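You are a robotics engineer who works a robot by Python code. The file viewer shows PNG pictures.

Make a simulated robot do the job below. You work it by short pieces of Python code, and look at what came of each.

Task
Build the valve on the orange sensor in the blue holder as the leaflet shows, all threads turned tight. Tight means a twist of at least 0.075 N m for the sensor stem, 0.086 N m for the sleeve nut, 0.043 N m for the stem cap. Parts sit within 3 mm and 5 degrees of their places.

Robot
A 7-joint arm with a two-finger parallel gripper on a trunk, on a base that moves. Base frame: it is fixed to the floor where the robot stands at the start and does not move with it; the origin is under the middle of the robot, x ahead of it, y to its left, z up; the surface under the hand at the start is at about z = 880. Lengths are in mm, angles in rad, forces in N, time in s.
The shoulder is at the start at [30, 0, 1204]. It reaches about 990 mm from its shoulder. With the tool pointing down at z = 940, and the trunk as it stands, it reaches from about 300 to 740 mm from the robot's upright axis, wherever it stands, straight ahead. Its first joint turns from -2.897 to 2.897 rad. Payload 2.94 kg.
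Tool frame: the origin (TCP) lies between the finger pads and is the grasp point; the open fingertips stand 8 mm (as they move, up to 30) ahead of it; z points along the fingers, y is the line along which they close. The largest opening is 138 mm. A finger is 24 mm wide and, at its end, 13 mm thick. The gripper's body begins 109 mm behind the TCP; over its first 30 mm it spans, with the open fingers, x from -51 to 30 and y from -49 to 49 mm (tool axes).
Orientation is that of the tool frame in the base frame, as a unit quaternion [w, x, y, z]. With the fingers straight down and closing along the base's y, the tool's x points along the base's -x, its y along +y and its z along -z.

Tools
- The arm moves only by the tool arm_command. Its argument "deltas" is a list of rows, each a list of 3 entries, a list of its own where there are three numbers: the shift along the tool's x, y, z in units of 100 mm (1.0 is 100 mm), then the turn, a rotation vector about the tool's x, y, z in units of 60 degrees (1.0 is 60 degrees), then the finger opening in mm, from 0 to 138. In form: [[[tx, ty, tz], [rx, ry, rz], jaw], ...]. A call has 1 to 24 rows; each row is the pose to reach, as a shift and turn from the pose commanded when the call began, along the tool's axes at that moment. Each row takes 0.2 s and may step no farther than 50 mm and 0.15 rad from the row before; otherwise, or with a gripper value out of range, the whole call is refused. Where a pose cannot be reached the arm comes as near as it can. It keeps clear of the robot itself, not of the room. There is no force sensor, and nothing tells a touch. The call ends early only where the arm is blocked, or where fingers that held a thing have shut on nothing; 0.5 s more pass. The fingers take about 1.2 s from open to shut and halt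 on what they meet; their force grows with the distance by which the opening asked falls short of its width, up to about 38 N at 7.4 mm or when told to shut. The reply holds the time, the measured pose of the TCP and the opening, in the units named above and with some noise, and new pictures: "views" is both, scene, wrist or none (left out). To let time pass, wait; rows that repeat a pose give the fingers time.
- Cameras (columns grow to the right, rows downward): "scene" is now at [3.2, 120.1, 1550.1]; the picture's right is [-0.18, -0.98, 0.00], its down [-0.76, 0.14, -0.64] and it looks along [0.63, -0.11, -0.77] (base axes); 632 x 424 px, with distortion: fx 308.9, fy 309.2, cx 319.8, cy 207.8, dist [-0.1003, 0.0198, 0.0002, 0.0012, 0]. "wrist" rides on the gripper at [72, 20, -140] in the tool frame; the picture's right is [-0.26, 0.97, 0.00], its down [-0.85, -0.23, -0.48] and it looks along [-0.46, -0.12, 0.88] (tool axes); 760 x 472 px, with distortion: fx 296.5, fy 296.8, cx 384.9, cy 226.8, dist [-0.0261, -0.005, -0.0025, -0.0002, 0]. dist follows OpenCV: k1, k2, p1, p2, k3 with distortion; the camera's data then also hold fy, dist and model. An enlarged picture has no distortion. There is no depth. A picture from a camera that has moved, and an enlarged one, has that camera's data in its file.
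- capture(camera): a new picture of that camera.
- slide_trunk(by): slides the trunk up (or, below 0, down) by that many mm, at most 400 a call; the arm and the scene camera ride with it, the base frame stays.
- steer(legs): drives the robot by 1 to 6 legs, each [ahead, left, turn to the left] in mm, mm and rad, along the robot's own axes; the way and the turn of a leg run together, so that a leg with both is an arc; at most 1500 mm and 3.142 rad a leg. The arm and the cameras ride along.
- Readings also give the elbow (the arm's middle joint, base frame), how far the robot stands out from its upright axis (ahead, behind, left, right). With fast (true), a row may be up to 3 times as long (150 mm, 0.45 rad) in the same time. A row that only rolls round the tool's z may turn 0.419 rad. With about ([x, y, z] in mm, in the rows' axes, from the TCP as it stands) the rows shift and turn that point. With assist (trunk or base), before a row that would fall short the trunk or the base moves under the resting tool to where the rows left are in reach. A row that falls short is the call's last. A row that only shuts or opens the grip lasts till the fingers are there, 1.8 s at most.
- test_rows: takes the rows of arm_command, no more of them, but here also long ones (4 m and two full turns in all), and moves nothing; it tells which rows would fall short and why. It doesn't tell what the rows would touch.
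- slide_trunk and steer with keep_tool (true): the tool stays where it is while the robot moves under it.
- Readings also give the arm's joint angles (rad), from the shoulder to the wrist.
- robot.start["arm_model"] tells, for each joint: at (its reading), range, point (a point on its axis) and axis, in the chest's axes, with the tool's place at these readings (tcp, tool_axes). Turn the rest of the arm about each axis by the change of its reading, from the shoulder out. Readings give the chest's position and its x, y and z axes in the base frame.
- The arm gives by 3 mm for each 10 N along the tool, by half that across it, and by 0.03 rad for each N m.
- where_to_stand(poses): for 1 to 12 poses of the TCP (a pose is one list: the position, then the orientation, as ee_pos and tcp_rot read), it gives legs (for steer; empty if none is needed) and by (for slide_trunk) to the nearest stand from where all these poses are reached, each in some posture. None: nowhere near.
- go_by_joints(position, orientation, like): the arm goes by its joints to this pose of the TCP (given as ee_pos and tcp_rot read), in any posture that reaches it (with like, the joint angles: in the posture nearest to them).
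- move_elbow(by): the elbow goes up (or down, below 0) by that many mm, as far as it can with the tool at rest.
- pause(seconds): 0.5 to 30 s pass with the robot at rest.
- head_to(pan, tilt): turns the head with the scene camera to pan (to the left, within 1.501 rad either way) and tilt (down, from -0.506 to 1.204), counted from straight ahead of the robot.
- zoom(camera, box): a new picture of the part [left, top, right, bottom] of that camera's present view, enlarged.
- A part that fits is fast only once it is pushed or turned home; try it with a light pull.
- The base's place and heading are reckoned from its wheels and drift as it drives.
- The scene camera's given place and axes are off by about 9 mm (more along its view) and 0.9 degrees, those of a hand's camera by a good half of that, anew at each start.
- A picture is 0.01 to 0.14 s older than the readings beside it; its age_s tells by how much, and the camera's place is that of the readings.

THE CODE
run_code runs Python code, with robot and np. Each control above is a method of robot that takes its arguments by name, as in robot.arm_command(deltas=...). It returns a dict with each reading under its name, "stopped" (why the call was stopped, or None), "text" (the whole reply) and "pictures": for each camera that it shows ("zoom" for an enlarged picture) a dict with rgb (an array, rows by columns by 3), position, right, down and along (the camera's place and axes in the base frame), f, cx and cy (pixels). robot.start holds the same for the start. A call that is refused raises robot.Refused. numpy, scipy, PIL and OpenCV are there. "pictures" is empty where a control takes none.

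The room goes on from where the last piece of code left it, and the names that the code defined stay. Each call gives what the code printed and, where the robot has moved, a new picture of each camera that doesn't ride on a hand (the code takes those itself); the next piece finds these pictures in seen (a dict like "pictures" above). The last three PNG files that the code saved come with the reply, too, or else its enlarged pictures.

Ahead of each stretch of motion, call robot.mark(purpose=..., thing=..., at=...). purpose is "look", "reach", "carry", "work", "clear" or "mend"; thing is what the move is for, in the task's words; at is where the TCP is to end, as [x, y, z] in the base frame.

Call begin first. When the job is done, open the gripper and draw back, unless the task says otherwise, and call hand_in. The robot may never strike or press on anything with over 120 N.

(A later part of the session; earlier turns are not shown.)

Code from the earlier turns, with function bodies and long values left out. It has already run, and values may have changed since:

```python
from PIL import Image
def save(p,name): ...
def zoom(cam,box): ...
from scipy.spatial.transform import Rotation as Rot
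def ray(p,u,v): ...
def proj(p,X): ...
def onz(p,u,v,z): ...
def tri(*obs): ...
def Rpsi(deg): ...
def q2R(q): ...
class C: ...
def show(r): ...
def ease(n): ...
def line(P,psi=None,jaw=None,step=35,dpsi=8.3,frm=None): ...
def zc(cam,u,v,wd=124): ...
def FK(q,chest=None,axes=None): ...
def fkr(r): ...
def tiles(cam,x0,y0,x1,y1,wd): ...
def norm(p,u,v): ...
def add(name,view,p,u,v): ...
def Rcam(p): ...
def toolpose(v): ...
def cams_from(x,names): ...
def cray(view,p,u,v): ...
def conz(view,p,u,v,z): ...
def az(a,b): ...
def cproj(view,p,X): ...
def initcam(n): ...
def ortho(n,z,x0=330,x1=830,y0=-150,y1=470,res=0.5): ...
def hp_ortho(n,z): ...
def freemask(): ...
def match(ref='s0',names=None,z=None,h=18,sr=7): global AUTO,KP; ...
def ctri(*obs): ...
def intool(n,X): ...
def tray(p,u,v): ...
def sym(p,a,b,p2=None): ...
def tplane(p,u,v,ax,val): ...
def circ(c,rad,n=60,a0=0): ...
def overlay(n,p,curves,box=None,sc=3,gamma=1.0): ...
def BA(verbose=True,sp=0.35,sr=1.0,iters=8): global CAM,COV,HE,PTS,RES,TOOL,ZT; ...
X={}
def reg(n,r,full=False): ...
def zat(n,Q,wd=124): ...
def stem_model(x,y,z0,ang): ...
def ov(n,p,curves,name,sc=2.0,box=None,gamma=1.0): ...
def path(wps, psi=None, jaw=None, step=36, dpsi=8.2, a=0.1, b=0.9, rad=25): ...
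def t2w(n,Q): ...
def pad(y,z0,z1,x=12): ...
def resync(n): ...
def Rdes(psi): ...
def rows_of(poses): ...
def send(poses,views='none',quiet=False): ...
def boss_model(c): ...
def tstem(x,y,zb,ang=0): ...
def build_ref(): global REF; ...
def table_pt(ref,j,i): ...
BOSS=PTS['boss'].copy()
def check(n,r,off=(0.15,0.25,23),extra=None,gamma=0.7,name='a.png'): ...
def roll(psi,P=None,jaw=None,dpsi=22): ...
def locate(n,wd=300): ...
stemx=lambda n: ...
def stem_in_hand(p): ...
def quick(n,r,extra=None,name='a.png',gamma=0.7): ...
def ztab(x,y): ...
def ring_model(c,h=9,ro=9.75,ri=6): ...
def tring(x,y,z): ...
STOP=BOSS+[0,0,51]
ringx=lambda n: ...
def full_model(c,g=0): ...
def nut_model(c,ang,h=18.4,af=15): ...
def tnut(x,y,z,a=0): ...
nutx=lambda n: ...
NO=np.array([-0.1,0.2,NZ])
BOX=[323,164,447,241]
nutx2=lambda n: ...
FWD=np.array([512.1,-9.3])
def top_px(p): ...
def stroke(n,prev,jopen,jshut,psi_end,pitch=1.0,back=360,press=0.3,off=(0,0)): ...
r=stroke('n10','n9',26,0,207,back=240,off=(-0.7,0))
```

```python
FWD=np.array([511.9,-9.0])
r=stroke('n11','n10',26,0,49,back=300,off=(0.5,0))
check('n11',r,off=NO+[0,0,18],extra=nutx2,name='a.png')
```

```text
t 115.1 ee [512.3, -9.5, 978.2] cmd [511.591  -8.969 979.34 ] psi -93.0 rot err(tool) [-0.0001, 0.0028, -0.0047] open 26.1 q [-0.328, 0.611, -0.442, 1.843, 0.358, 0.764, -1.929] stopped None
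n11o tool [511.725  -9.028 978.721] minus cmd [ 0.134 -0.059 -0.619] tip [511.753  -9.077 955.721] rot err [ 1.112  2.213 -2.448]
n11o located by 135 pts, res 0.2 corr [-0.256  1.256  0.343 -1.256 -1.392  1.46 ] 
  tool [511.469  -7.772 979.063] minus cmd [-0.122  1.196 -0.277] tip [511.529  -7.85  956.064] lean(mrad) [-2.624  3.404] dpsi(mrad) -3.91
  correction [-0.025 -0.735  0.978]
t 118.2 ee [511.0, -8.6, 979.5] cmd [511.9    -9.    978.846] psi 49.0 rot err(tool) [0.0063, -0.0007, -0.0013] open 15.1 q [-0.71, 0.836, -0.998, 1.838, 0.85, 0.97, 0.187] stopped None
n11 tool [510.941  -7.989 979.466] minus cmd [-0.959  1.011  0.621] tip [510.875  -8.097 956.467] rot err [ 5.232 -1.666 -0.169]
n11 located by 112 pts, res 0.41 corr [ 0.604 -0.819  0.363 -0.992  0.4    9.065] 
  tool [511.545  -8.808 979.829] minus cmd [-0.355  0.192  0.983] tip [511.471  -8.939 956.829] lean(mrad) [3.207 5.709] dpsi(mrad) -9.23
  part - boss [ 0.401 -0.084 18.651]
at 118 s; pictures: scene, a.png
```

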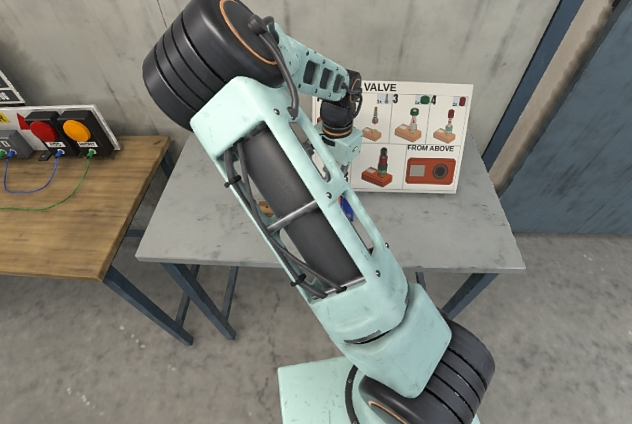

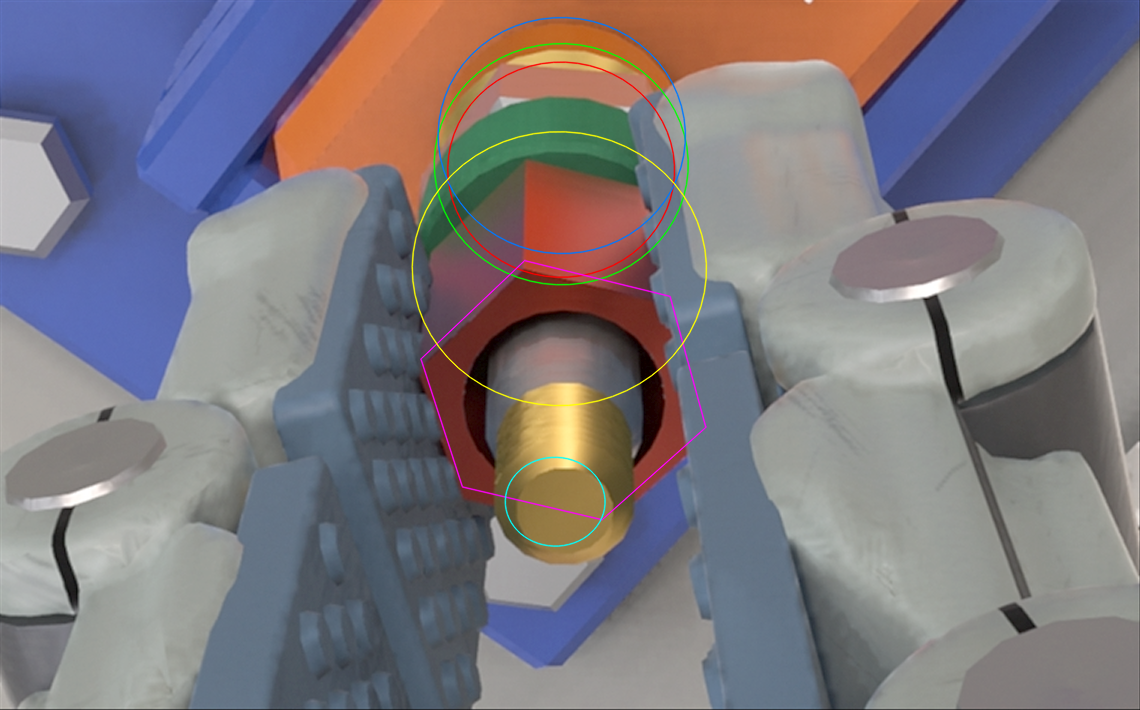

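```python
for i in range(4):
    r=send(line(C.P+[0,0,-0.04],C.psi+25,dpsi=13)[1:],views='wrist')
    if r['opening']>16.0 or r['stopped']: break
check('n12',r,off=NO+[0,0,18],extra=nutx2,name='a.png')
```

```text
t 118.9 ee [511.0, -8.7, 979.3] cmd [511.9    -9.    978.806] psi 74.0 rot err(tool) [-0.0004, -0.0072, -0.0117] open 15.1 q [-0.749, 0.878, -1.063, 1.841, 0.913, 1.005, 0.571] stopped None
t 119.6 ee [513.2, -7.8, 979.6] cmd [511.9    -9.    978.766] psi 99.0 rot err(tool) [0.0072, 0.0009, -0.007] open 17.1 q [-0.777, 0.941, -1.134, 1.833, 0.988, 1.073, 0.962] stopped None
n12 tool [512.366  -7.888 979.039] minus cmd [0.466 1.112 0.273] tip [512.246  -7.834 956.039] rot err [ 5.526  1.548 -7.801]
n12 located by 54 pts, res 0.31 corr [-0.577 -0.837  0.43  -0.187 -0.24   8.527] 
  tool [511.789  -8.725 979.468] minus cmd [-0.111  0.275  0.703] tip [511.674  -8.676 956.469] lean(mrad) [ 5.005 -2.143] dpsi(mrad) -16.33
  part - boss [ 0.565  0.024 18.29 ]
at 120 s; pictures: scene, a.png
```

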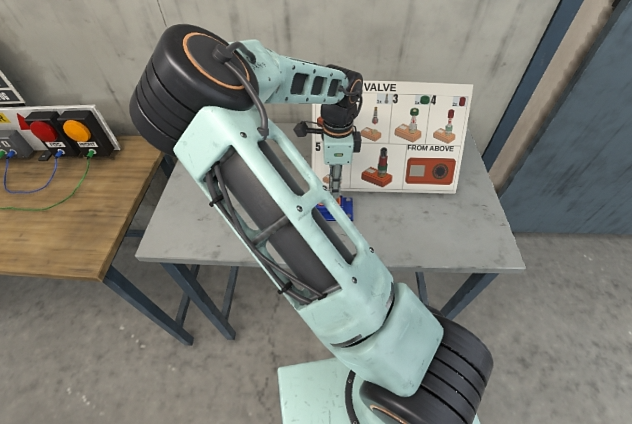

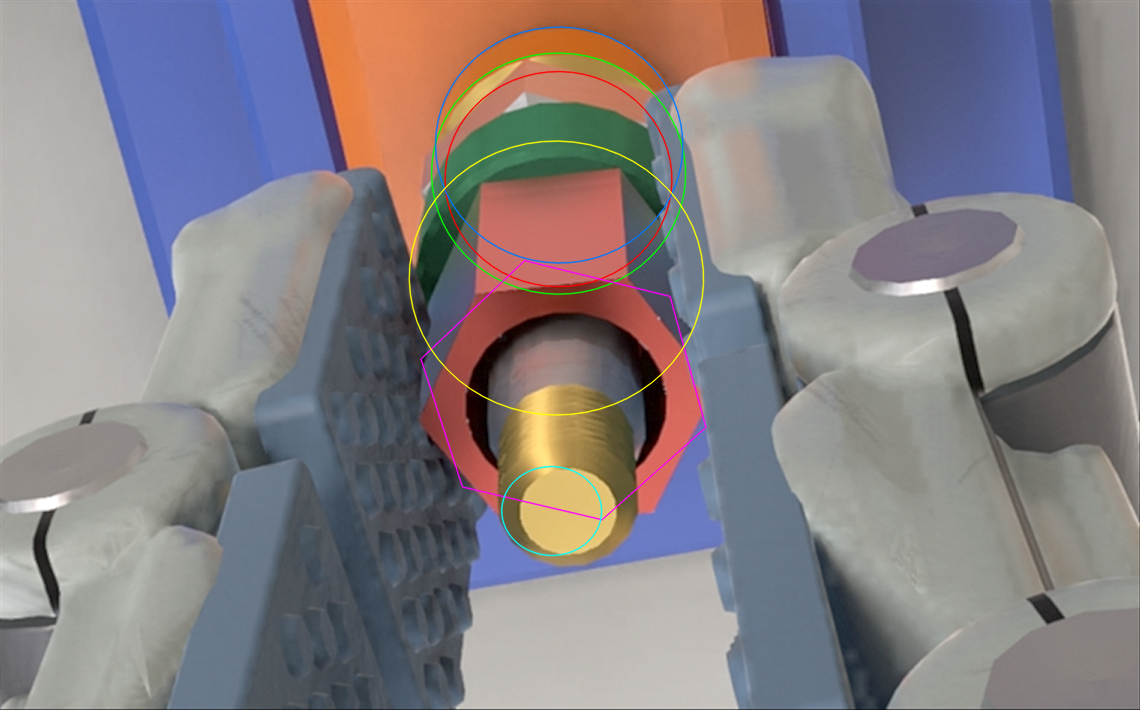

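```python
cc_=PTS['cap'].copy();print(cc_,ztab(*cc_[:2]))
robot.mark(purpose='clear',thing='sleeve nut',at=[512,-9,1018])
P=C.P.copy()
r=send([(P,99,27)]+[(P+[0,0,d],99,27) for d in (9,27,39)])
robot.mark(purpose='reach',thing='stem cap',at=[423.8,15.3,911])
try:
    poses=path([[435,12,1018],[423.8,15.3,945]],psi=-40,a=0.04,b=0.97,rad=45,step=30,dpsi=17)
    r=send(poses,views='wrist')
except robot.Refused as e:
    print('refused',e)
    poses=path([[435,12,1018],[423.8,15.3,945]],psi=-30,a=0.04,b=0.97,rad=45,step=30)
    r=send(poses,views='wrist')
reg('c1',r);locate('c1')
def cap_model(c,h=15): c=np.array(c);return [circ(c,5),circ(c-[0,0,2],6.3),circ(c-[0,0,h],6.3)]
C1=zat('c1',cc_);ov('c1',C1,cap_model(cc_),'a.png',3,[220,80,540,380],gamma=0.5)
save(X['c1']['raw'],'b.png')
S15=zc('scene',332,190,60);ov('s0',S15,[],'c.png',3,[180,100,480,400])
```

```text
[423.753  15.297 901.119] 886.2514238658906
t 121.1 ee [508.9, -9.0, 1019.3] cmd [ 511.9     -9.    1017.766] psi 99.0 rot err(tool) [-0.0041, 0.0017, -0.0014] open 27.3 q [-0.826, 0.887, -1.216, 1.831, 0.934, 1.131, 0.995] stopped None
refused row 2 steps farther than a row can; nothing moved
t 125.1 ee [422.8, 15.5, 945.3] cmd [423.8  15.3 945. ] psi -30.0 rot err(tool) [-0.001, 0.0039, -0.0003] open 27.3 q [-0.614, 0.578, -0.668, 2.161, 0.63, 0.609, -1.035] stopped None
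c1 tool [423.42   16.388 944.996] minus cmd [-0.38   1.088 -0.004] tip [423.314  16.365 921.996] rot err [-1.449  4.492 -0.988]
c1 located by 205 pts, res 0.31 corr [-0.42   0.025  0.429 -2.75  -1.877 -0.692] 
  tool [423.001  16.412 945.425] minus cmd [-0.799  1.112  0.425] tip [422.938  16.326 922.425] lean(mrad) [2.738 3.742] dpsi(mrad) -0.29
at 125 s; pictures: scene, a.png, b.png, c.png
```

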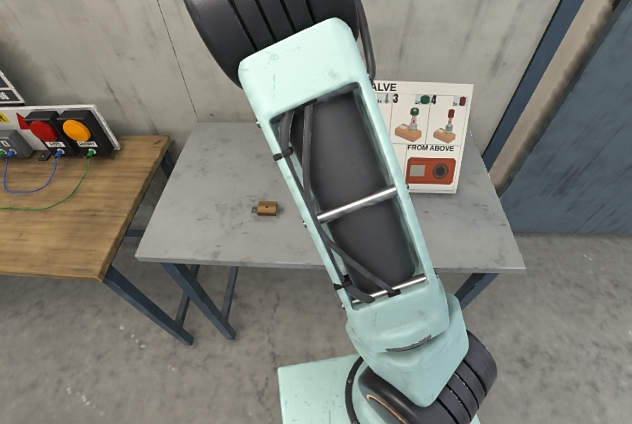

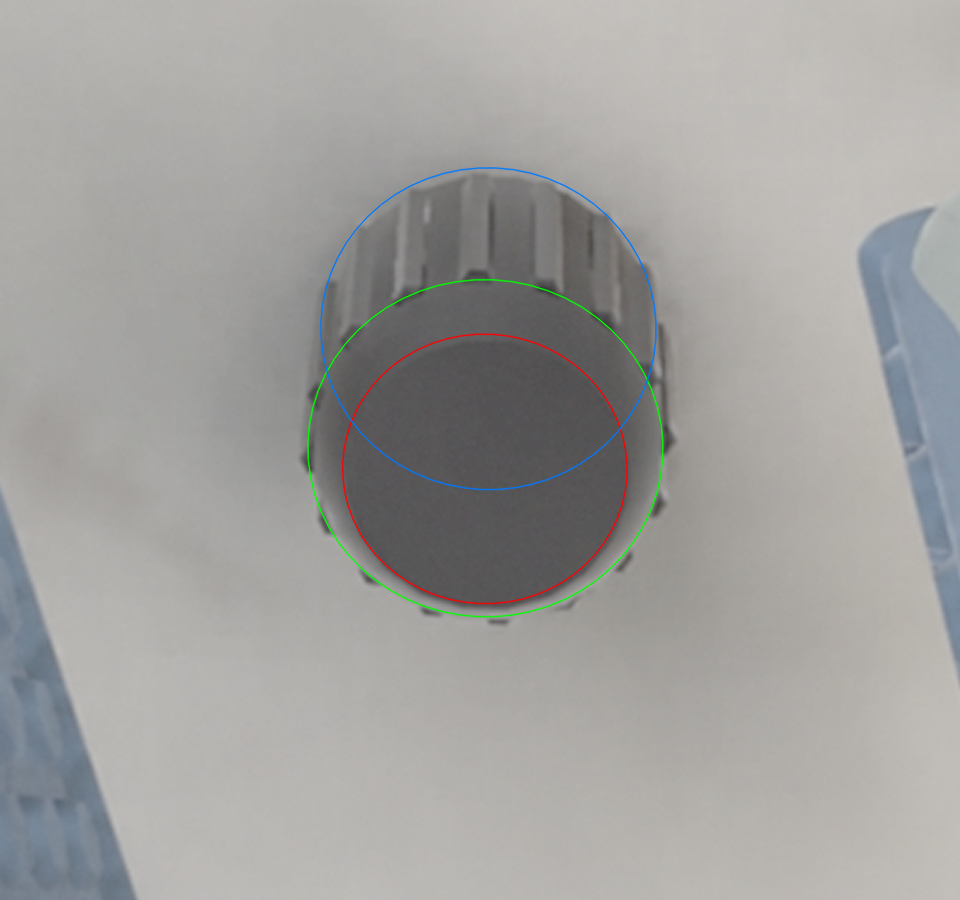

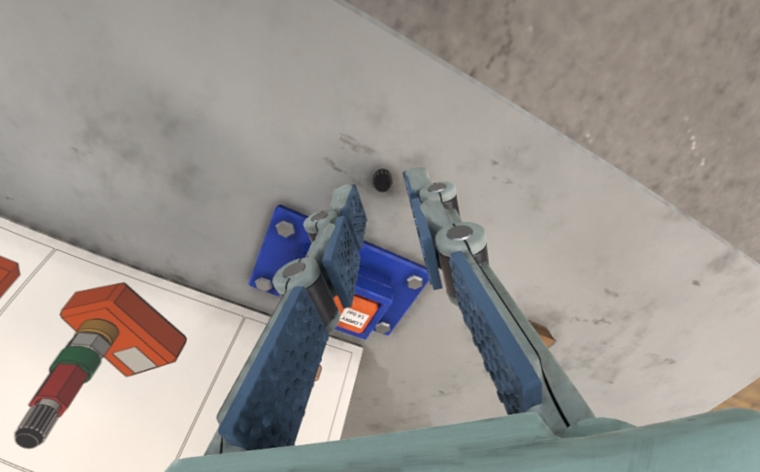

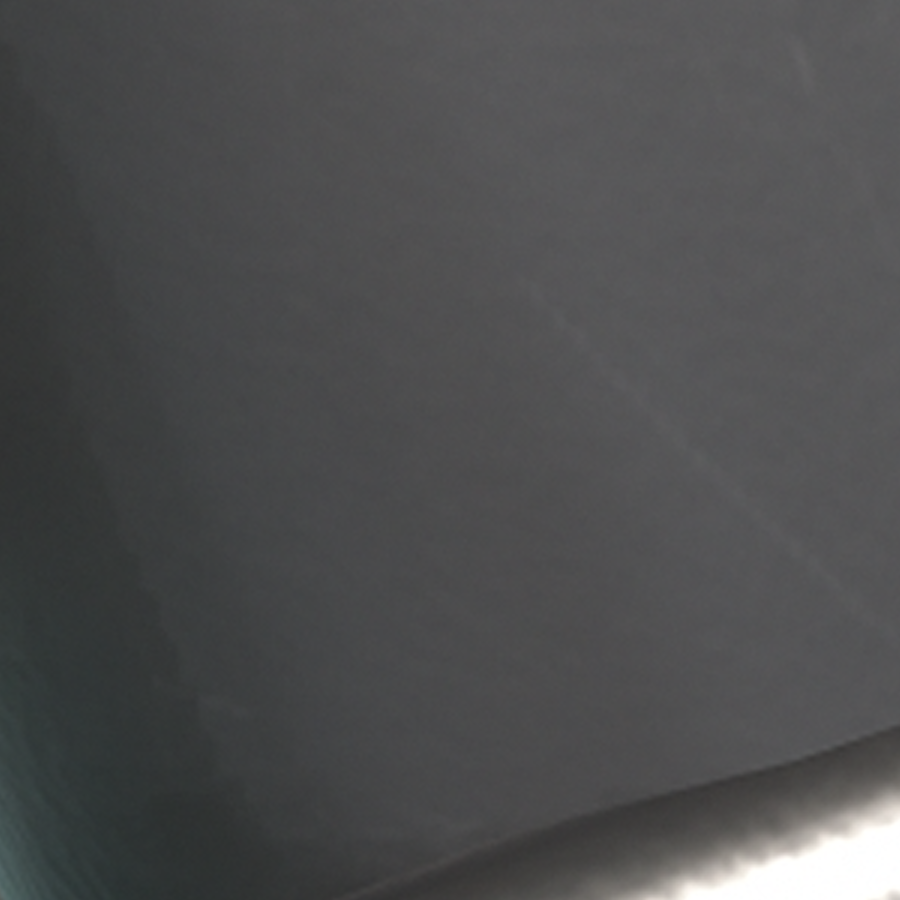

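```python
cc_=conz('c1',C1,220+488.5/3,80+474/3,901.0);print(cc_)
A=cc_[:2]+[0.86,-1.03]
r=send([([*A,937],-30,27),([*A,923],-30,22),([*A,913.5],-30,22),([*A,910],-30,22)],views='wrist')
reg('c2',r);locate('c2');print('cap top in tool',intool('c2',cc_))
C2=zoom('wrist',BOX);ov('c2',C2,cap_model(cc_,14.75),'a.png',1.5,gamma=0.5)
```

```text
[423.9    15.484 901.   ]
t 126.2 ee [425.1, 15.1, 908.3] cmd [424.76   14.454 910.   ] psi -30.0 rot err(tool) [-0.0005, 0.0019, -0.0003] open 21.8 q [-0.531, 0.653, -0.572, 2.155, 0.707, 0.529, -1.101] stopped None
c2 tool [425.153  15.186 908.697] minus cmd [ 0.393  0.732 -1.303] tip [425.096  15.155 885.697] rot err [-0.05   2.838  1.009]
c2 located by 147 pts, res 0.35 corr [-0.651  0.152  1.097 -3.412  0.054 -0.879] 
  tool [424.503  15.338 909.794] minus cmd [-0.258  0.884 -0.206] tip [424.444  15.228 886.794] lean(mrad) [2.54  4.785] dpsi(mrad) 1.89
cap top in tool [0.409 0.453 8.795]
at 126 s; pictures: scene, a.png
```

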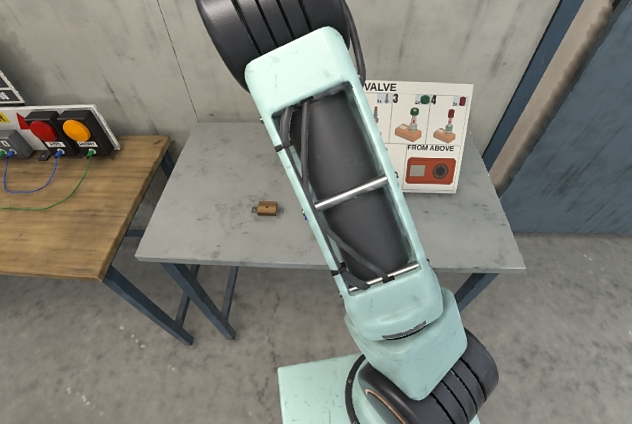

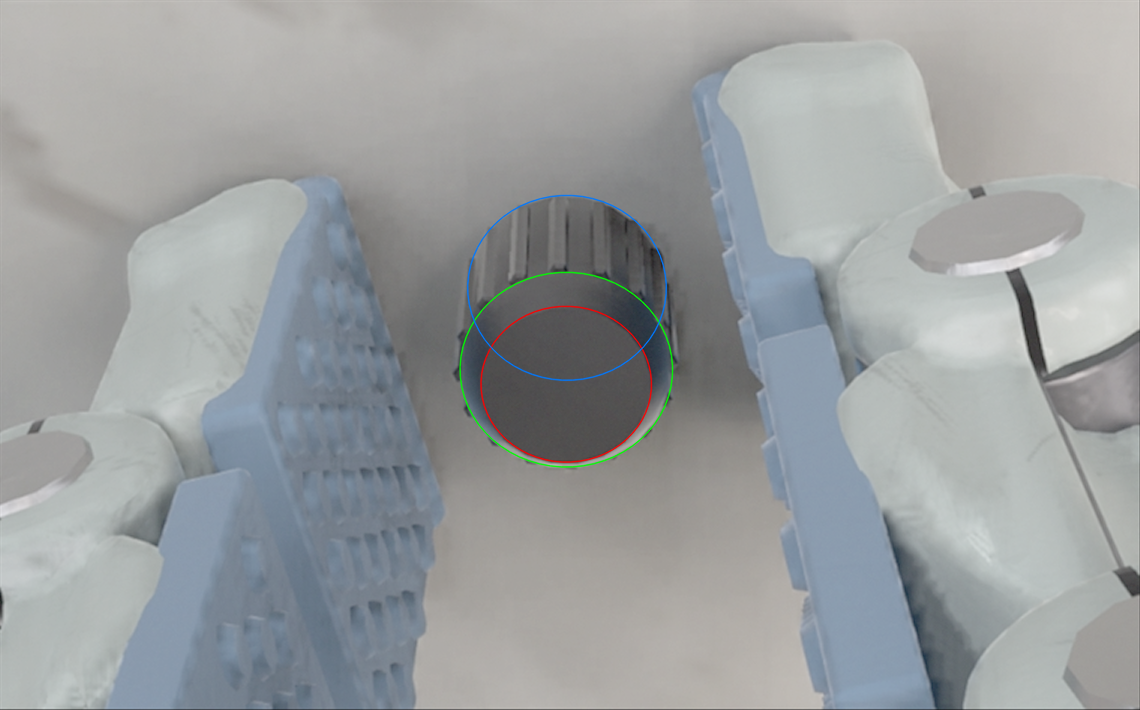

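```python
P=C.P+[-0.35,-0.05,0]
r=send([(P,-30,17),(P,-30,0)],views='wrist')
reg('c3',r);locate('c3');CO=intool('c3',cc_);print('cap top in tool',CO);C3=zoom('wrist',BOX)
assert 11<r['opening']<14.5
robot.mark(purpose='carry',thing='stem cap',at=[511.2,-8.7,1002])
poses=path([[426,15,1019],[511.9,-9.2,1017]],psi=-150,a=0.06,b=0.98,rad=45,step=30)
r=send(poses,views='wrist')
CO[1]=0.2
def tcap(x,y,z): return [circ([x,y,z],5),circ([x,y,z+2],6.3),circ([x,y,z+14.5],6.3)]
capx=lambda n:[t2w(n,c) for c in tcap(*CO)[::2]]+[circ(BOSS+[0,0,37],5.8),circ(BOSS+[0,0,41],4.6)]
BOX=[323,152,447,229]
check('c4',r,off=CO+[0,0,14.7],extra=capx,gamma=0.6)
ov('c3',C3,[t2w('c3',c) for c in tcap(*CO)],'b.png',1.5,gamma=0.6)
S16=zc('scene',332,190,60);ov('s0',S16,[t2w('c4',c) for c in tcap(*CO)[::2]]+[circ(STOP,2.7),circ(BOSS-[0,0,1],9)],'c.png',3,[180,30,480,360])
```

```text
t 127.1 ee [424.9, 15.0, 908.1] cmd [424.41   14.404 910.   ] psi -30.0 rot err(tool) [-0.0005, 0.0019, -0.0003] open 12.3 q [-0.529, 0.653, -0.571, 2.157, 0.709, 0.527, -1.103] stopped None
c3 tool [424.846  14.956 908.366] minus cmd [ 0.436  0.552 -1.634] tip [424.794  14.931 885.366] rot err [-0.204  2.525  1.649]
c3 located by 147 pts, res 0.31 corr [-0.451 -0.023  0.385 -2.293 -0.877  0.212] 
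  tool [424.395  14.933 908.751] minus cmd [-0.015  0.528 -1.249] tip [424.363  14.855 885.751] lean(mrad) [1.412 3.378] dpsi(mrad) 1.44
cap top in tool [0.131 0.742 7.75 ]
t 131.1 ee [512.0, -9.5, 1016.9] cmd [ 511.9   -9.2 1017. ] psi -150.0 rot err(tool) [-0.0019, 0.0005, -0.0036] open 12.3 q [-0.18, 0.511, -0.248, 1.822, 0.161, 0.827, -2.77] stopped None
c4 tool [ 512.073   -8.063 1016.905] minus cmd [ 0.173  1.137 -0.095] tip [512.062  -8.108 993.906] rot err [-1.957  0.568 -4.8  ]
c4 located by 288 pts, res 0.25 corr [-1.181 -0.858 -0.37  -0.469 -0.359 -7.309] 
  tool [ 510.892   -8.921 1016.535] minus cmd [-1.008  0.279 -0.465] tip [510.889  -8.977 993.536] lean(mrad) [0.138 2.446] dpsi(mrad) 2.51
  part - boss [-0.372 -0.395 59.79 ]
at 131 s; pictures: scene, a.png, b.png, c.png
```

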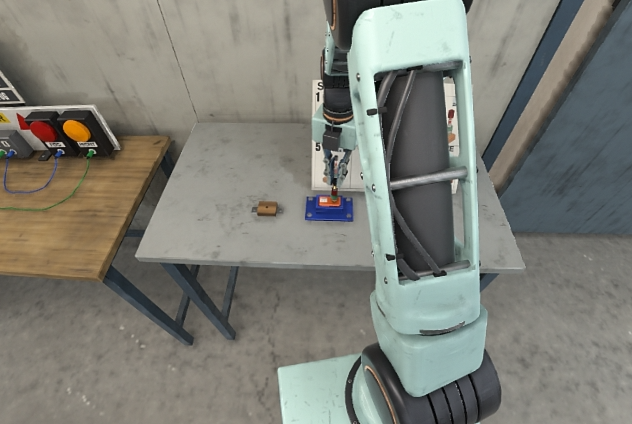

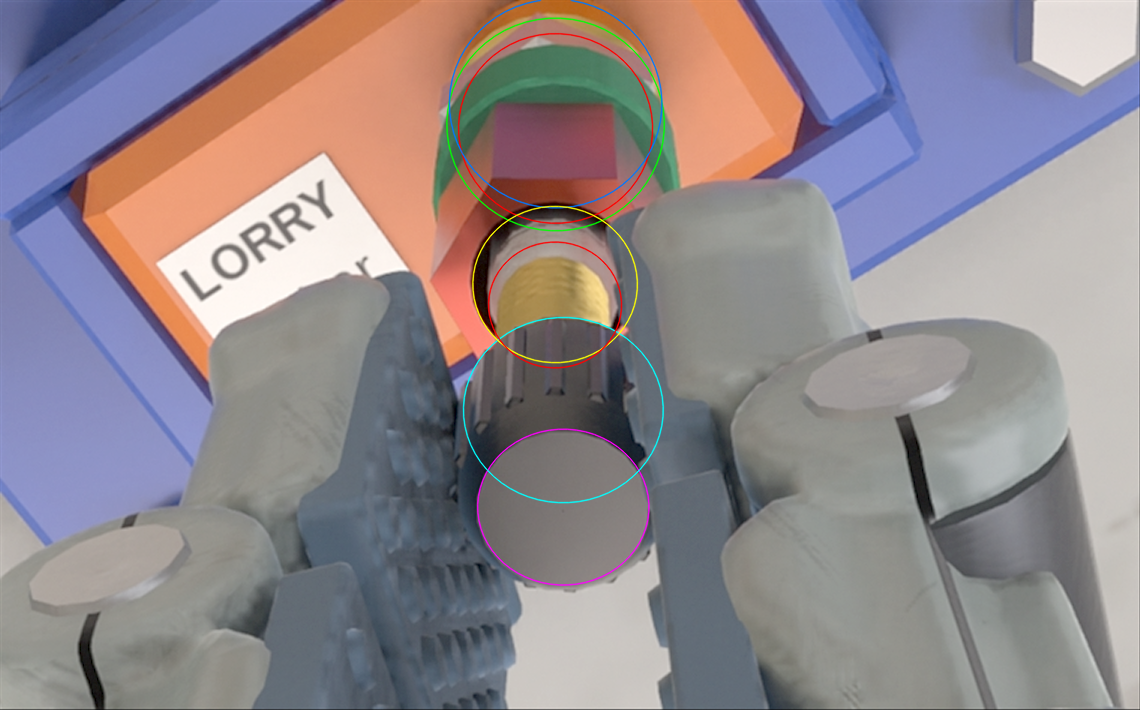

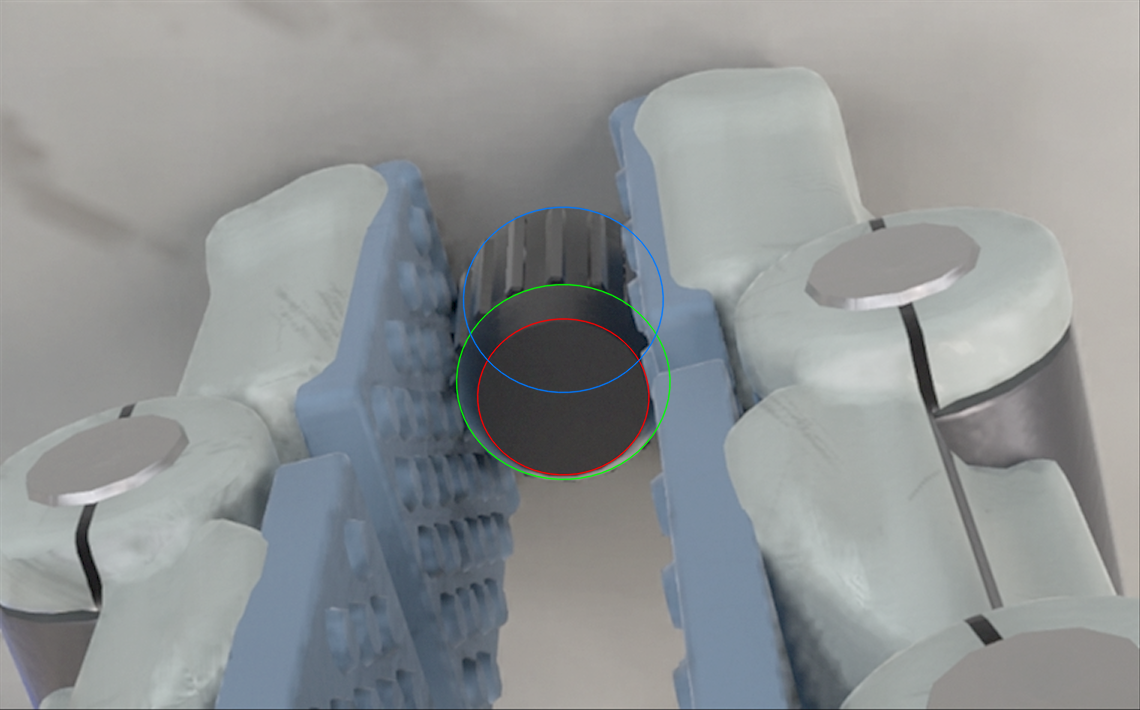

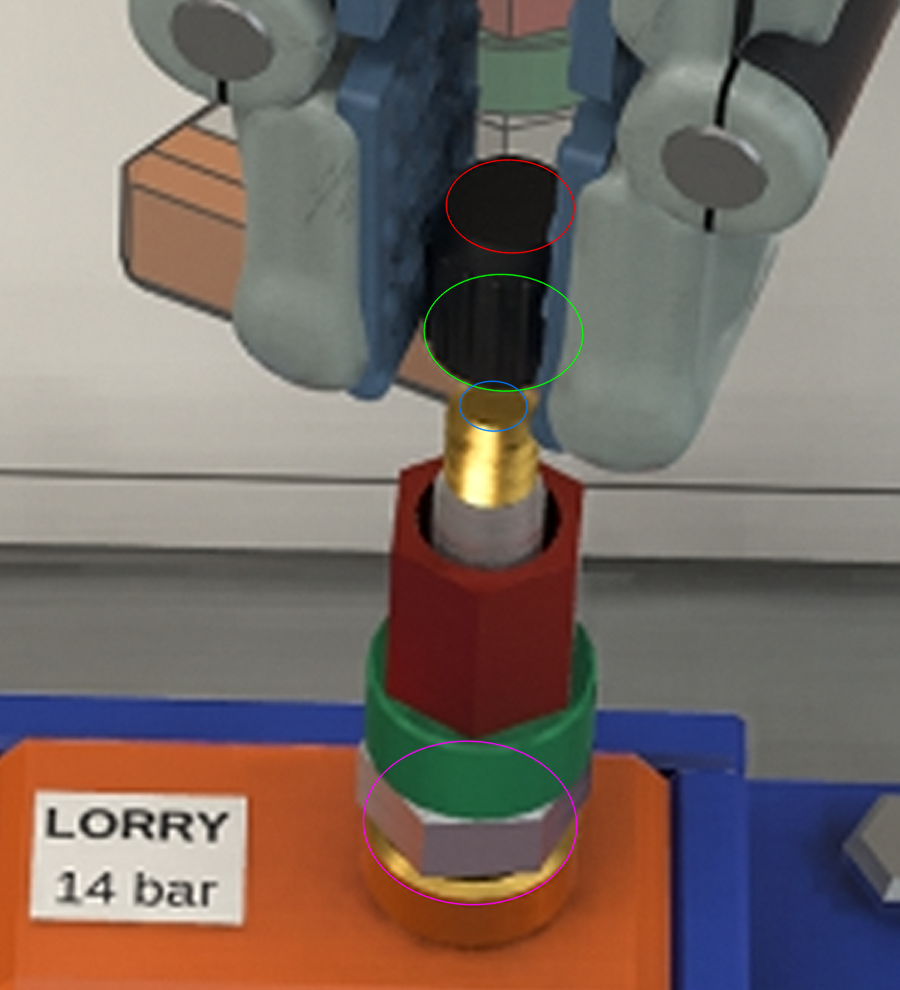

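```python
CO[0]=0.03;BOX=[323,164,447,241]
A=np.array([512.5,-8.95])
r=send([([*A,1014],-150,0),([*A,1009.5],-150,0),([*A,1007],-150,0)],views='wrist')
capx=lambda n:[t2w(n,c) for c in tcap(*CO)[:1]]+[circ(BOSS+[0,0,37],8.66,6,43)]
check('c5',r,off=CO+[0,0,14.7],extra=capx,gamma=0.6)
```

```text
t 132.0 ee [512.1, -9.1, 1007.6] cmd [ 512.5    -8.95 1007.  ] psi -150.0 rot err(tool) [-0.0014, 0.0025, -0.0036] open 12.3 q [-0.197, 0.531, -0.274, 1.827, 0.188, 0.81, -2.793] stopped None
c5 tool [ 511.845   -8.615 1007.642] minus cmd [-0.655  0.335  0.642] tip [511.842  -8.663 984.642] rot err [-1.892  0.955 -3.722]
c5 located by 284 pts, res 0.27 corr [-0.479 -1.263 -0.212  0.341 -0.148 -1.622] 
  tool [ 511.366   -9.878 1007.43 ] minus cmd [-1.134 -0.928  0.43 ] tip [511.367  -9.918 984.43 ] lean(mrad) [-0.03   1.776] dpsi(mrad) -2.1
  part - boss [ 0.019 -1.287 50.685]
at 132 s; pictures: scene, a.png
```

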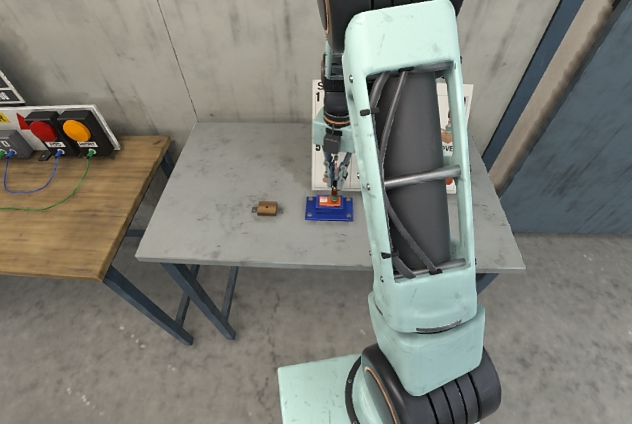

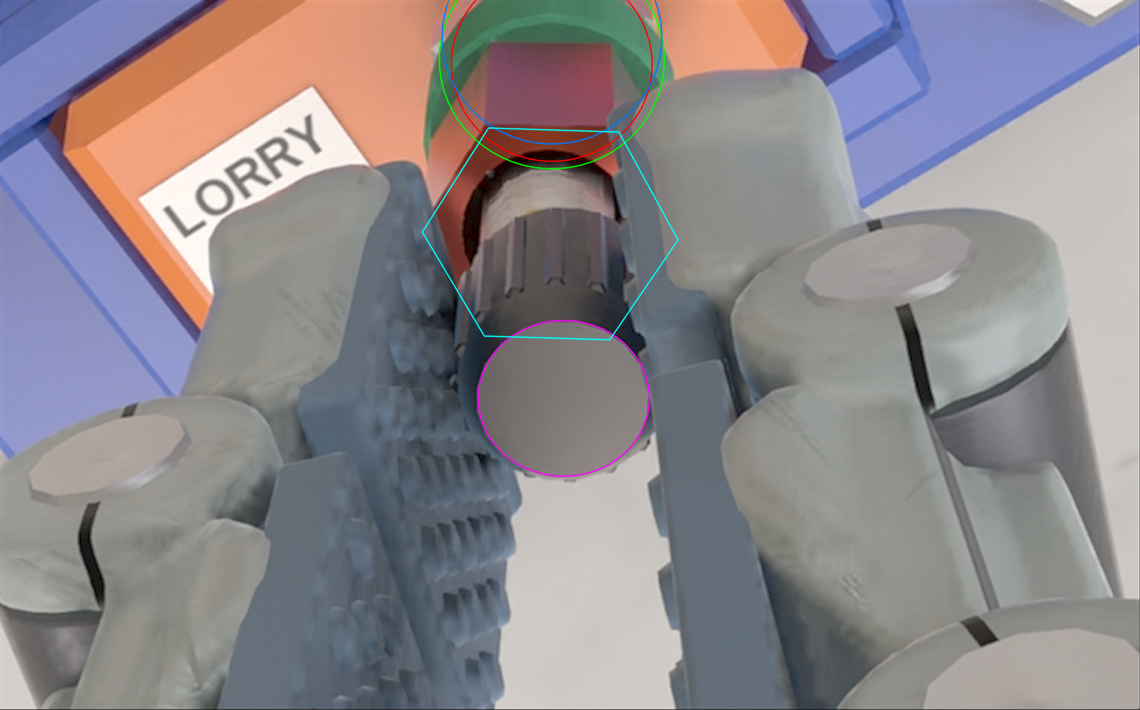

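```python
A=np.array([512.7,-7.8])
r=send([([*A,1006.8],-150,0),([*A,1005.5],-150,0),([*A,1003.5],-150,0)],views='wrist')
check('c6',r,off=CO+[0,0,14.7],extra=capx,gamma=0.6)
```

```text
t 133.1 ee [513.1, -7.1, 1004.4] cmd [ 512.7   -7.8 1003.5] psi -150.0 rot err(tool) [-0.0014, 0.0025, -0.0036] open 12.3 q [-0.199, 0.538, -0.272, 1.827, 0.188, 0.801, -2.787] stopped None
c6 tool [ 512.916   -6.974 1003.778] minus cmd [0.216 0.826 0.278] tip [512.93   -7.056 980.778] rot err [-2.754  2.323 -2.439]
c6 located by 287 pts, res 0.27 corr [-1.156 -0.706  0.994  0.784 -0.006 -0.264] 
  tool [ 511.76    -7.68  1004.772] minus cmd [-0.94   0.12   1.272] tip [511.775  -7.744 981.772] lean(mrad) [-0.645  2.762] dpsi(mrad) -2.18
  part - boss [ 0.427  0.888 48.027]
at 133 s; pictures: scene, a.png
```

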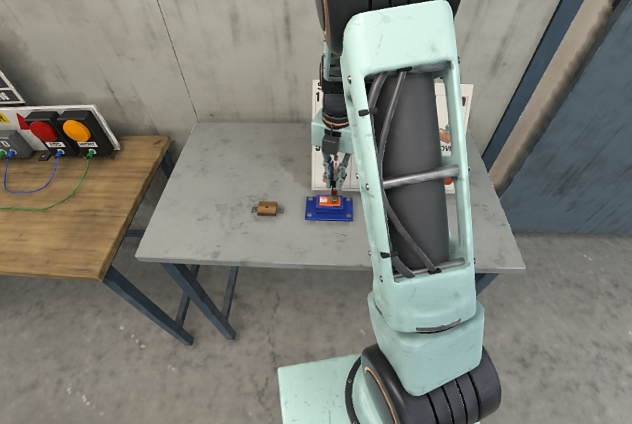

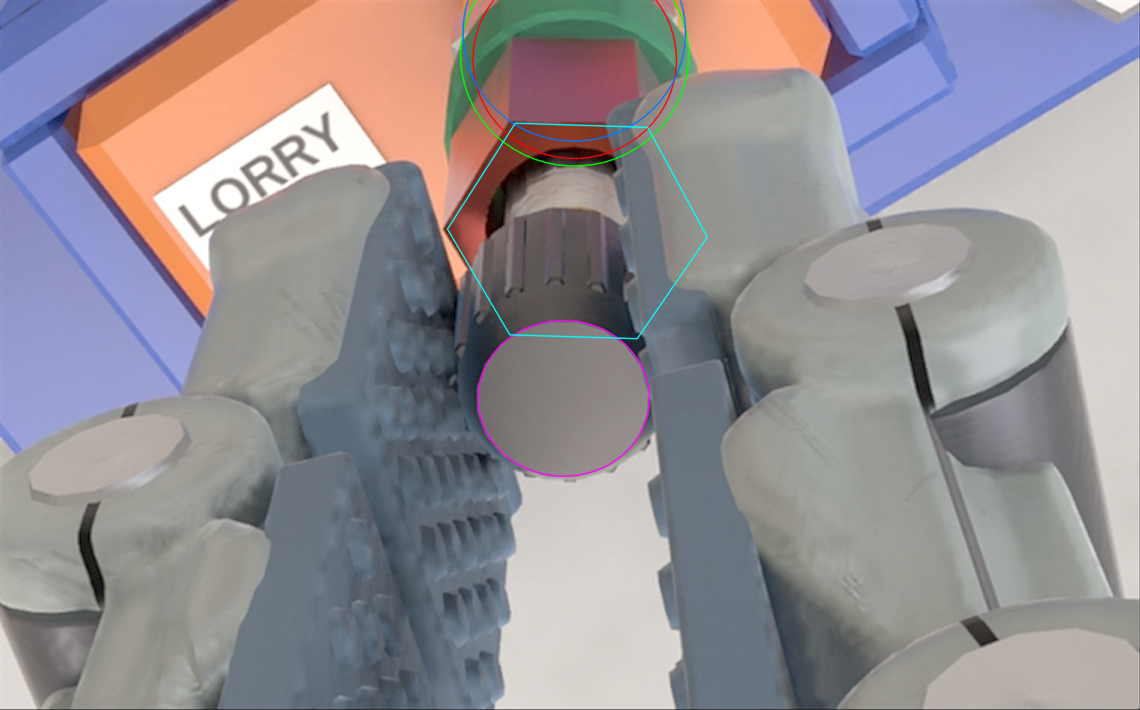

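```python
A=np.array([512.55,-8.4])
r=send([([*A,1002.7],-150,0),([*A,1001.2],-150,0),([*A,999.8],-150,0)],views='wrist')
check('c7',r,off=CO+[0,0,14.7],extra=capx,gamma=0.6)
S17=zc('scene',332,190,60);ov('s0',S17,[],'b.png',3,[180,30,480,360],gamma=0.7)
```

```text
t 133.9 ee [511.8, -7.7, 1000.5] cmd [512.55  -8.4  999.8 ] psi -150.0 rot err(tool) [-0.0014, 0.0025, -0.0036] open 12.3 q [-0.197, 0.545, -0.269, 1.831, 0.19, 0.792, -2.789] stopped None
c7 tool [ 511.845   -7.048 1000.092] minus cmd [-0.705  1.352  0.292] tip [511.824  -7.122 977.092] rot err [-3.272  0.798 -1.961]
c7 located by 285 pts, res 0.25 corr [-0.081 -0.671  0.613  0.838 -1.577  0.104] 
  tool [ 511.764   -7.718 1000.704] minus cmd [-0.786  0.682  0.904] tip [511.779  -7.774 977.704] lean(mrad) [-0.636  2.396] dpsi(mrad) -2.06
  part - boss [ 0.431  0.859 43.959]
at 134 s; pictures: scene, a.png, b.png
```

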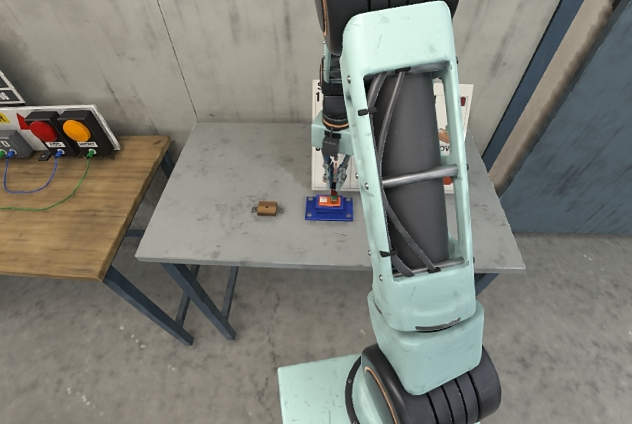

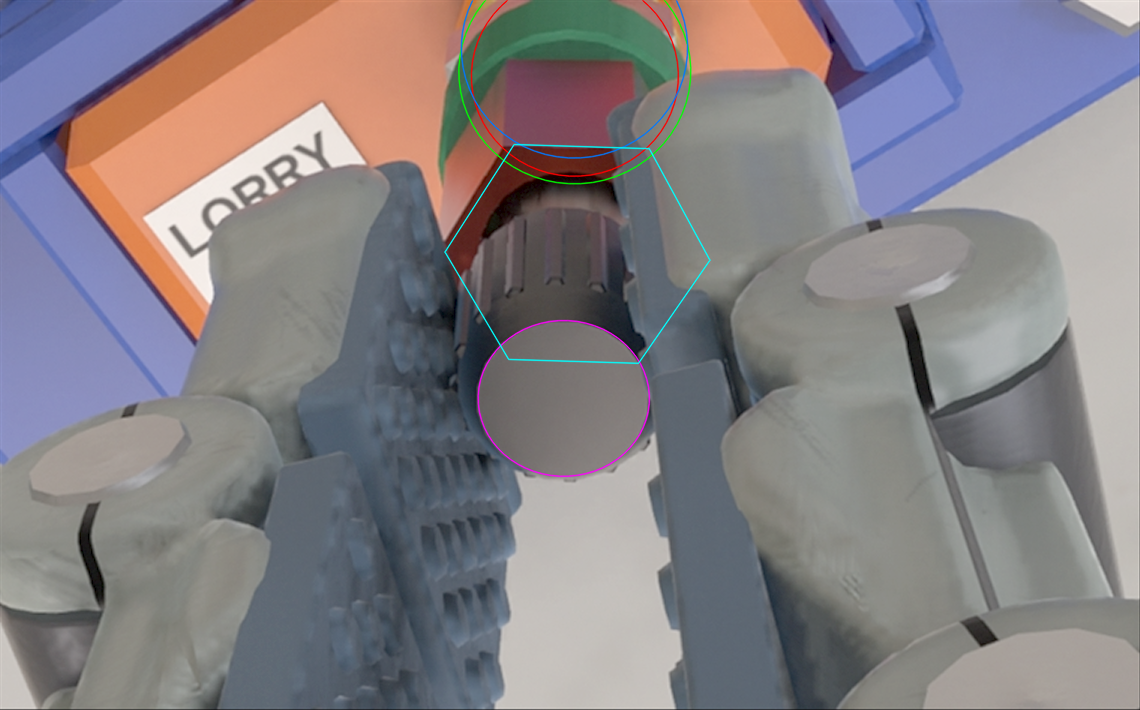

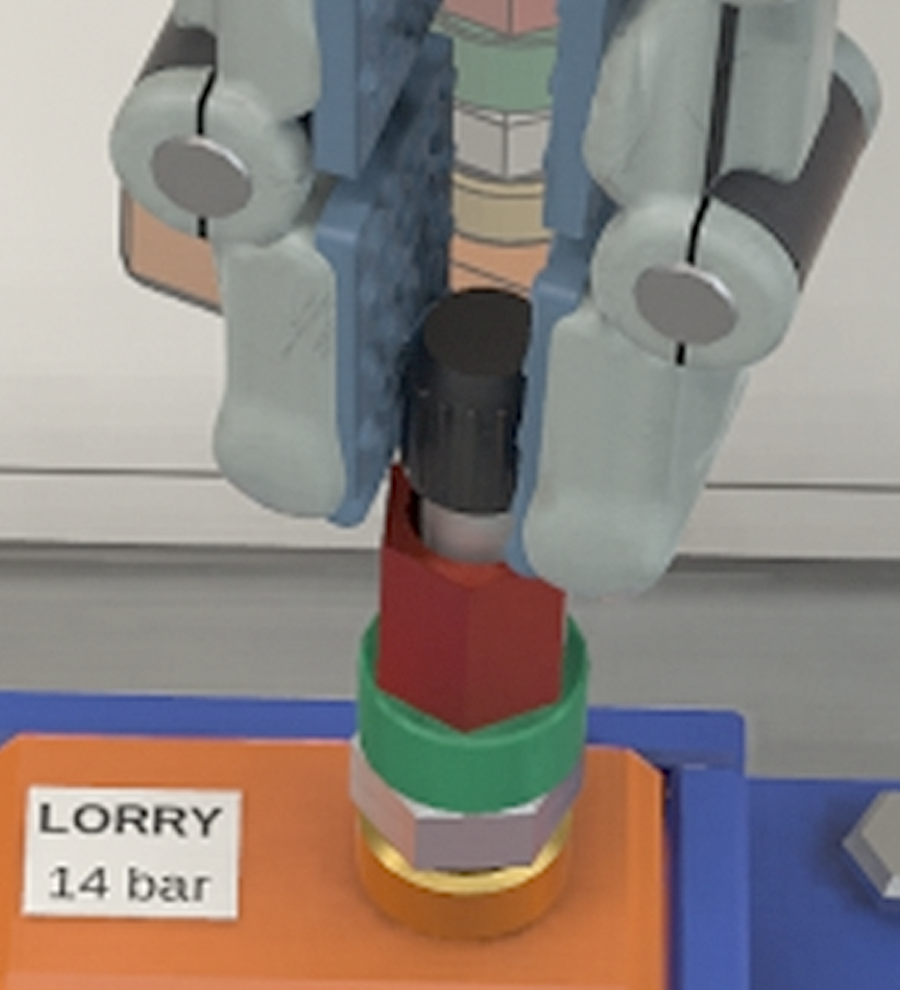

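```python
A=np.array([512.3,-9.0])
r=send([([*A,998.8],-150,0),([*A,997.8],-150,0)],views='wrist')
check('c8',r,off=CO+[0,0,14.7],extra=capx,gamma=0.6)
```

```text
t 134.5 ee [512.6, -8.2, 999.8] cmd [512.3  -9.  997.8] psi -150.0 rot err(tool) [0.0005, 0.0019, -0.0016] open 12.3 q [-0.194, 0.545, -0.267, 1.831, 0.192, 0.789, -2.793] stopped None
c8 tool [512.526  -8.039 999.98 ] minus cmd [0.226 0.961 2.18 ] tip [512.569  -8.072 976.98 ] rot err [-0.299  2.326 -2.364]
c8 located by 277 pts, res 0.27 corr [-0.962 -0.321 -0.138  0.139  0.302  0.064] 
  tool [511.564  -8.36  999.842] minus cmd [-0.736  0.64   2.042] tip [511.6    -8.39  976.842] lean(mrad) [-1.564  1.281] dpsi(mrad) -2.43
  part - boss [ 0.252  0.242 43.096]
at 135 s; pictures: scene, a.png
```

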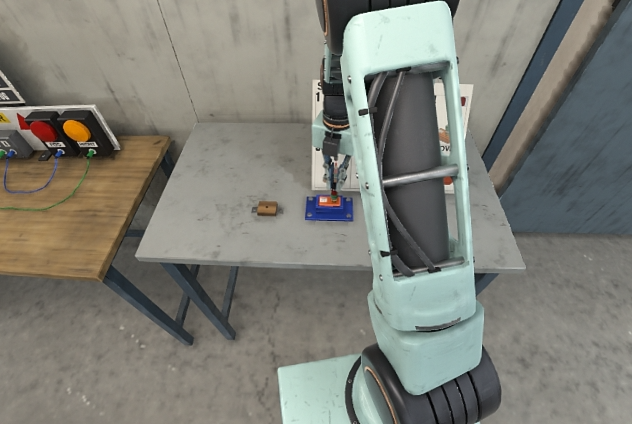

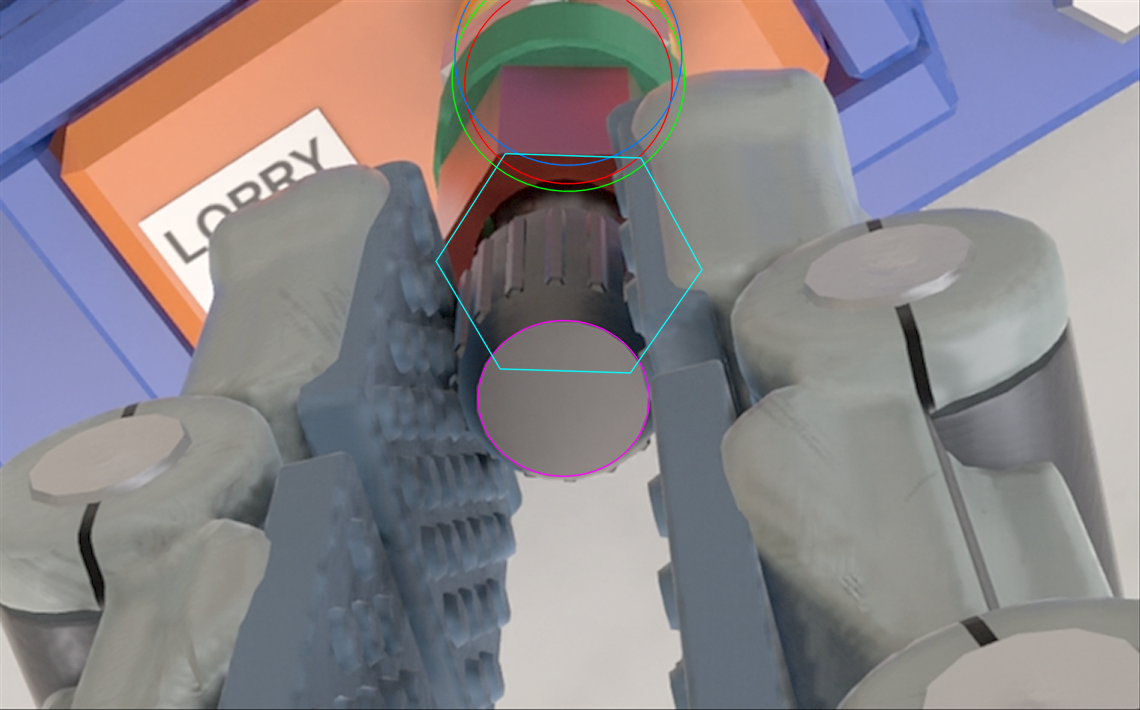

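```python
robot.mark(purpose='work',thing='stem cap',at=[511.3,-8.7,997])
FWD=np.array([512.1,-9.3])
r=send(line([*FWD,997.2],207,0,dpsi=23),views='wrist')
check('c9',r,off=CO+[0,0,14.7],extra=capx,gamma=0.6)
```

```text
t 138.3 ee [511.2, -10.3, 1000.2] cmd [512.1  -9.3 997.2] psi 207.0 rot err(tool) [0.0048, 0.003, -0.0031] open 12.3 q [-0.878, 1.154, -1.415, 1.836, 1.204, 1.325, 2.731] stopped None
c9 tool [511.559  -8.913 999.192] minus cmd [-0.541  0.387  1.992] tip [511.682  -8.85  976.193] rot err [ 4.876  3.524 -1.565]
c9 located by 274 pts, res 0.31 corr [-0.181 -0.045 -0.124 -3.058 -0.176 13.53 ] 
  tool [511.378  -8.959 999.068] minus cmd [-0.722  0.341  1.868] tip [511.504  -8.964 976.068] lean(mrad) [-5.51   0.236] dpsi(mrad) -15.1
  part - boss [ 0.166 -0.337 42.322]
at 138 s; pictures: scene, a.png
```

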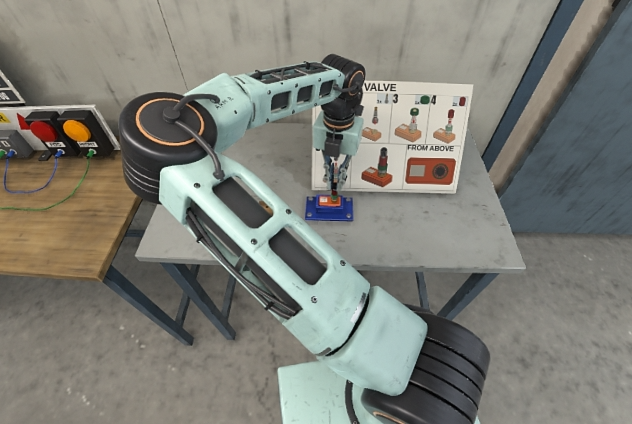

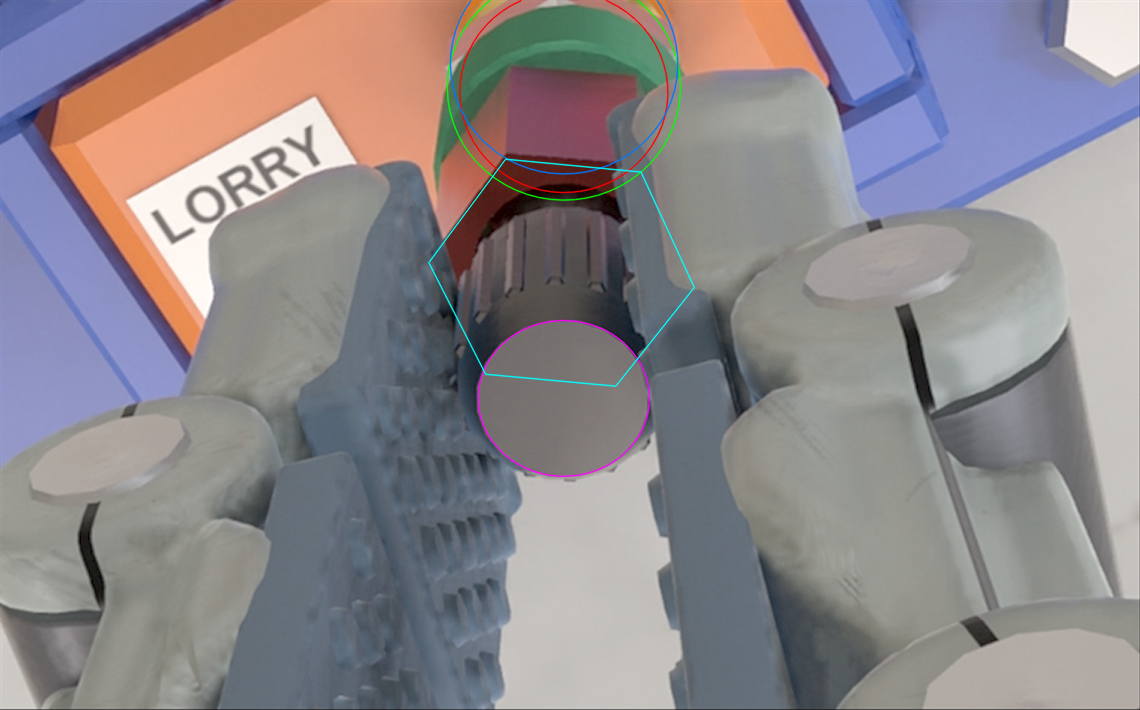

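```python
r=stroke('c10','c9',22,0,207,pitch=0.8)
check('c10',r,off=CO+[0,0,14.7],extra=capx,gamma=0.6)
def strip(names,fn='b.png'):
    Image.fromarray(np.hstack([overlay(n,X[n]['z'],[],[290,110,460,340],3.0,0.5) for n in names])).save(fn)
strip(['c9','c10o','c10'])
```

```text
t 142.6 ee [510.7, -8.9, 998.8] cmd [511.577  -9.363 998.368] psi -153.9 rot err(tool) [-0.0034, 0.0029, -0.0021] open 21.5 q [-0.176, 0.543, -0.244, 1.834, 0.171, 0.785, -2.845] stopped None
c10o tool [510.972  -8.709 998.611] minus cmd [-0.605  0.654  0.243] tip [510.978  -8.824 975.611] rot err [-4.366  2.434 -3.571]
c10o located by 274 pts, res 0.27 corr [-0.178 -0.726  0.461  0.879  0.03  -3.005] 
  tool [510.794  -9.435 999.072] minus cmd [-0.783 -0.072  0.704] tip [510.799  -9.53  976.072] lean(mrad) [-0.228  4.113] dpsi(mrad) -0.57
  correction [ 0.679  0.546 -0.004]
t 147.5 ee [511.5, -8.3, 998.9] cmd [512.1    -9.3   997.466] psi 207.0 rot err(tool) [0.0015, -0.0024, 0.0032] open 12.4 q [-0.874, 1.152, -1.408, 1.831, 1.197, 1.323, 2.742] stopped None
c10 tool [511.869  -8.507 997.85 ] minus cmd [-0.231  0.793  0.384] tip [511.842  -8.465 974.851] rot err [ 1.102 -1.901  4.221]
c10 located by 272 pts, res 0.3 corr [-0.318 -0.39  -0.075 -0.516 -1.3    2.958] 
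  tool [511.552  -8.897 997.775] minus cmd [-0.548  0.403  0.309] tip [511.554  -8.867 974.775] lean(mrad) [-0.106 -1.33 ] dpsi(mrad) 1.26
  part - boss [ 0.216 -0.24  41.029]
at 148 s; pictures: scene, a.png, b.png
```

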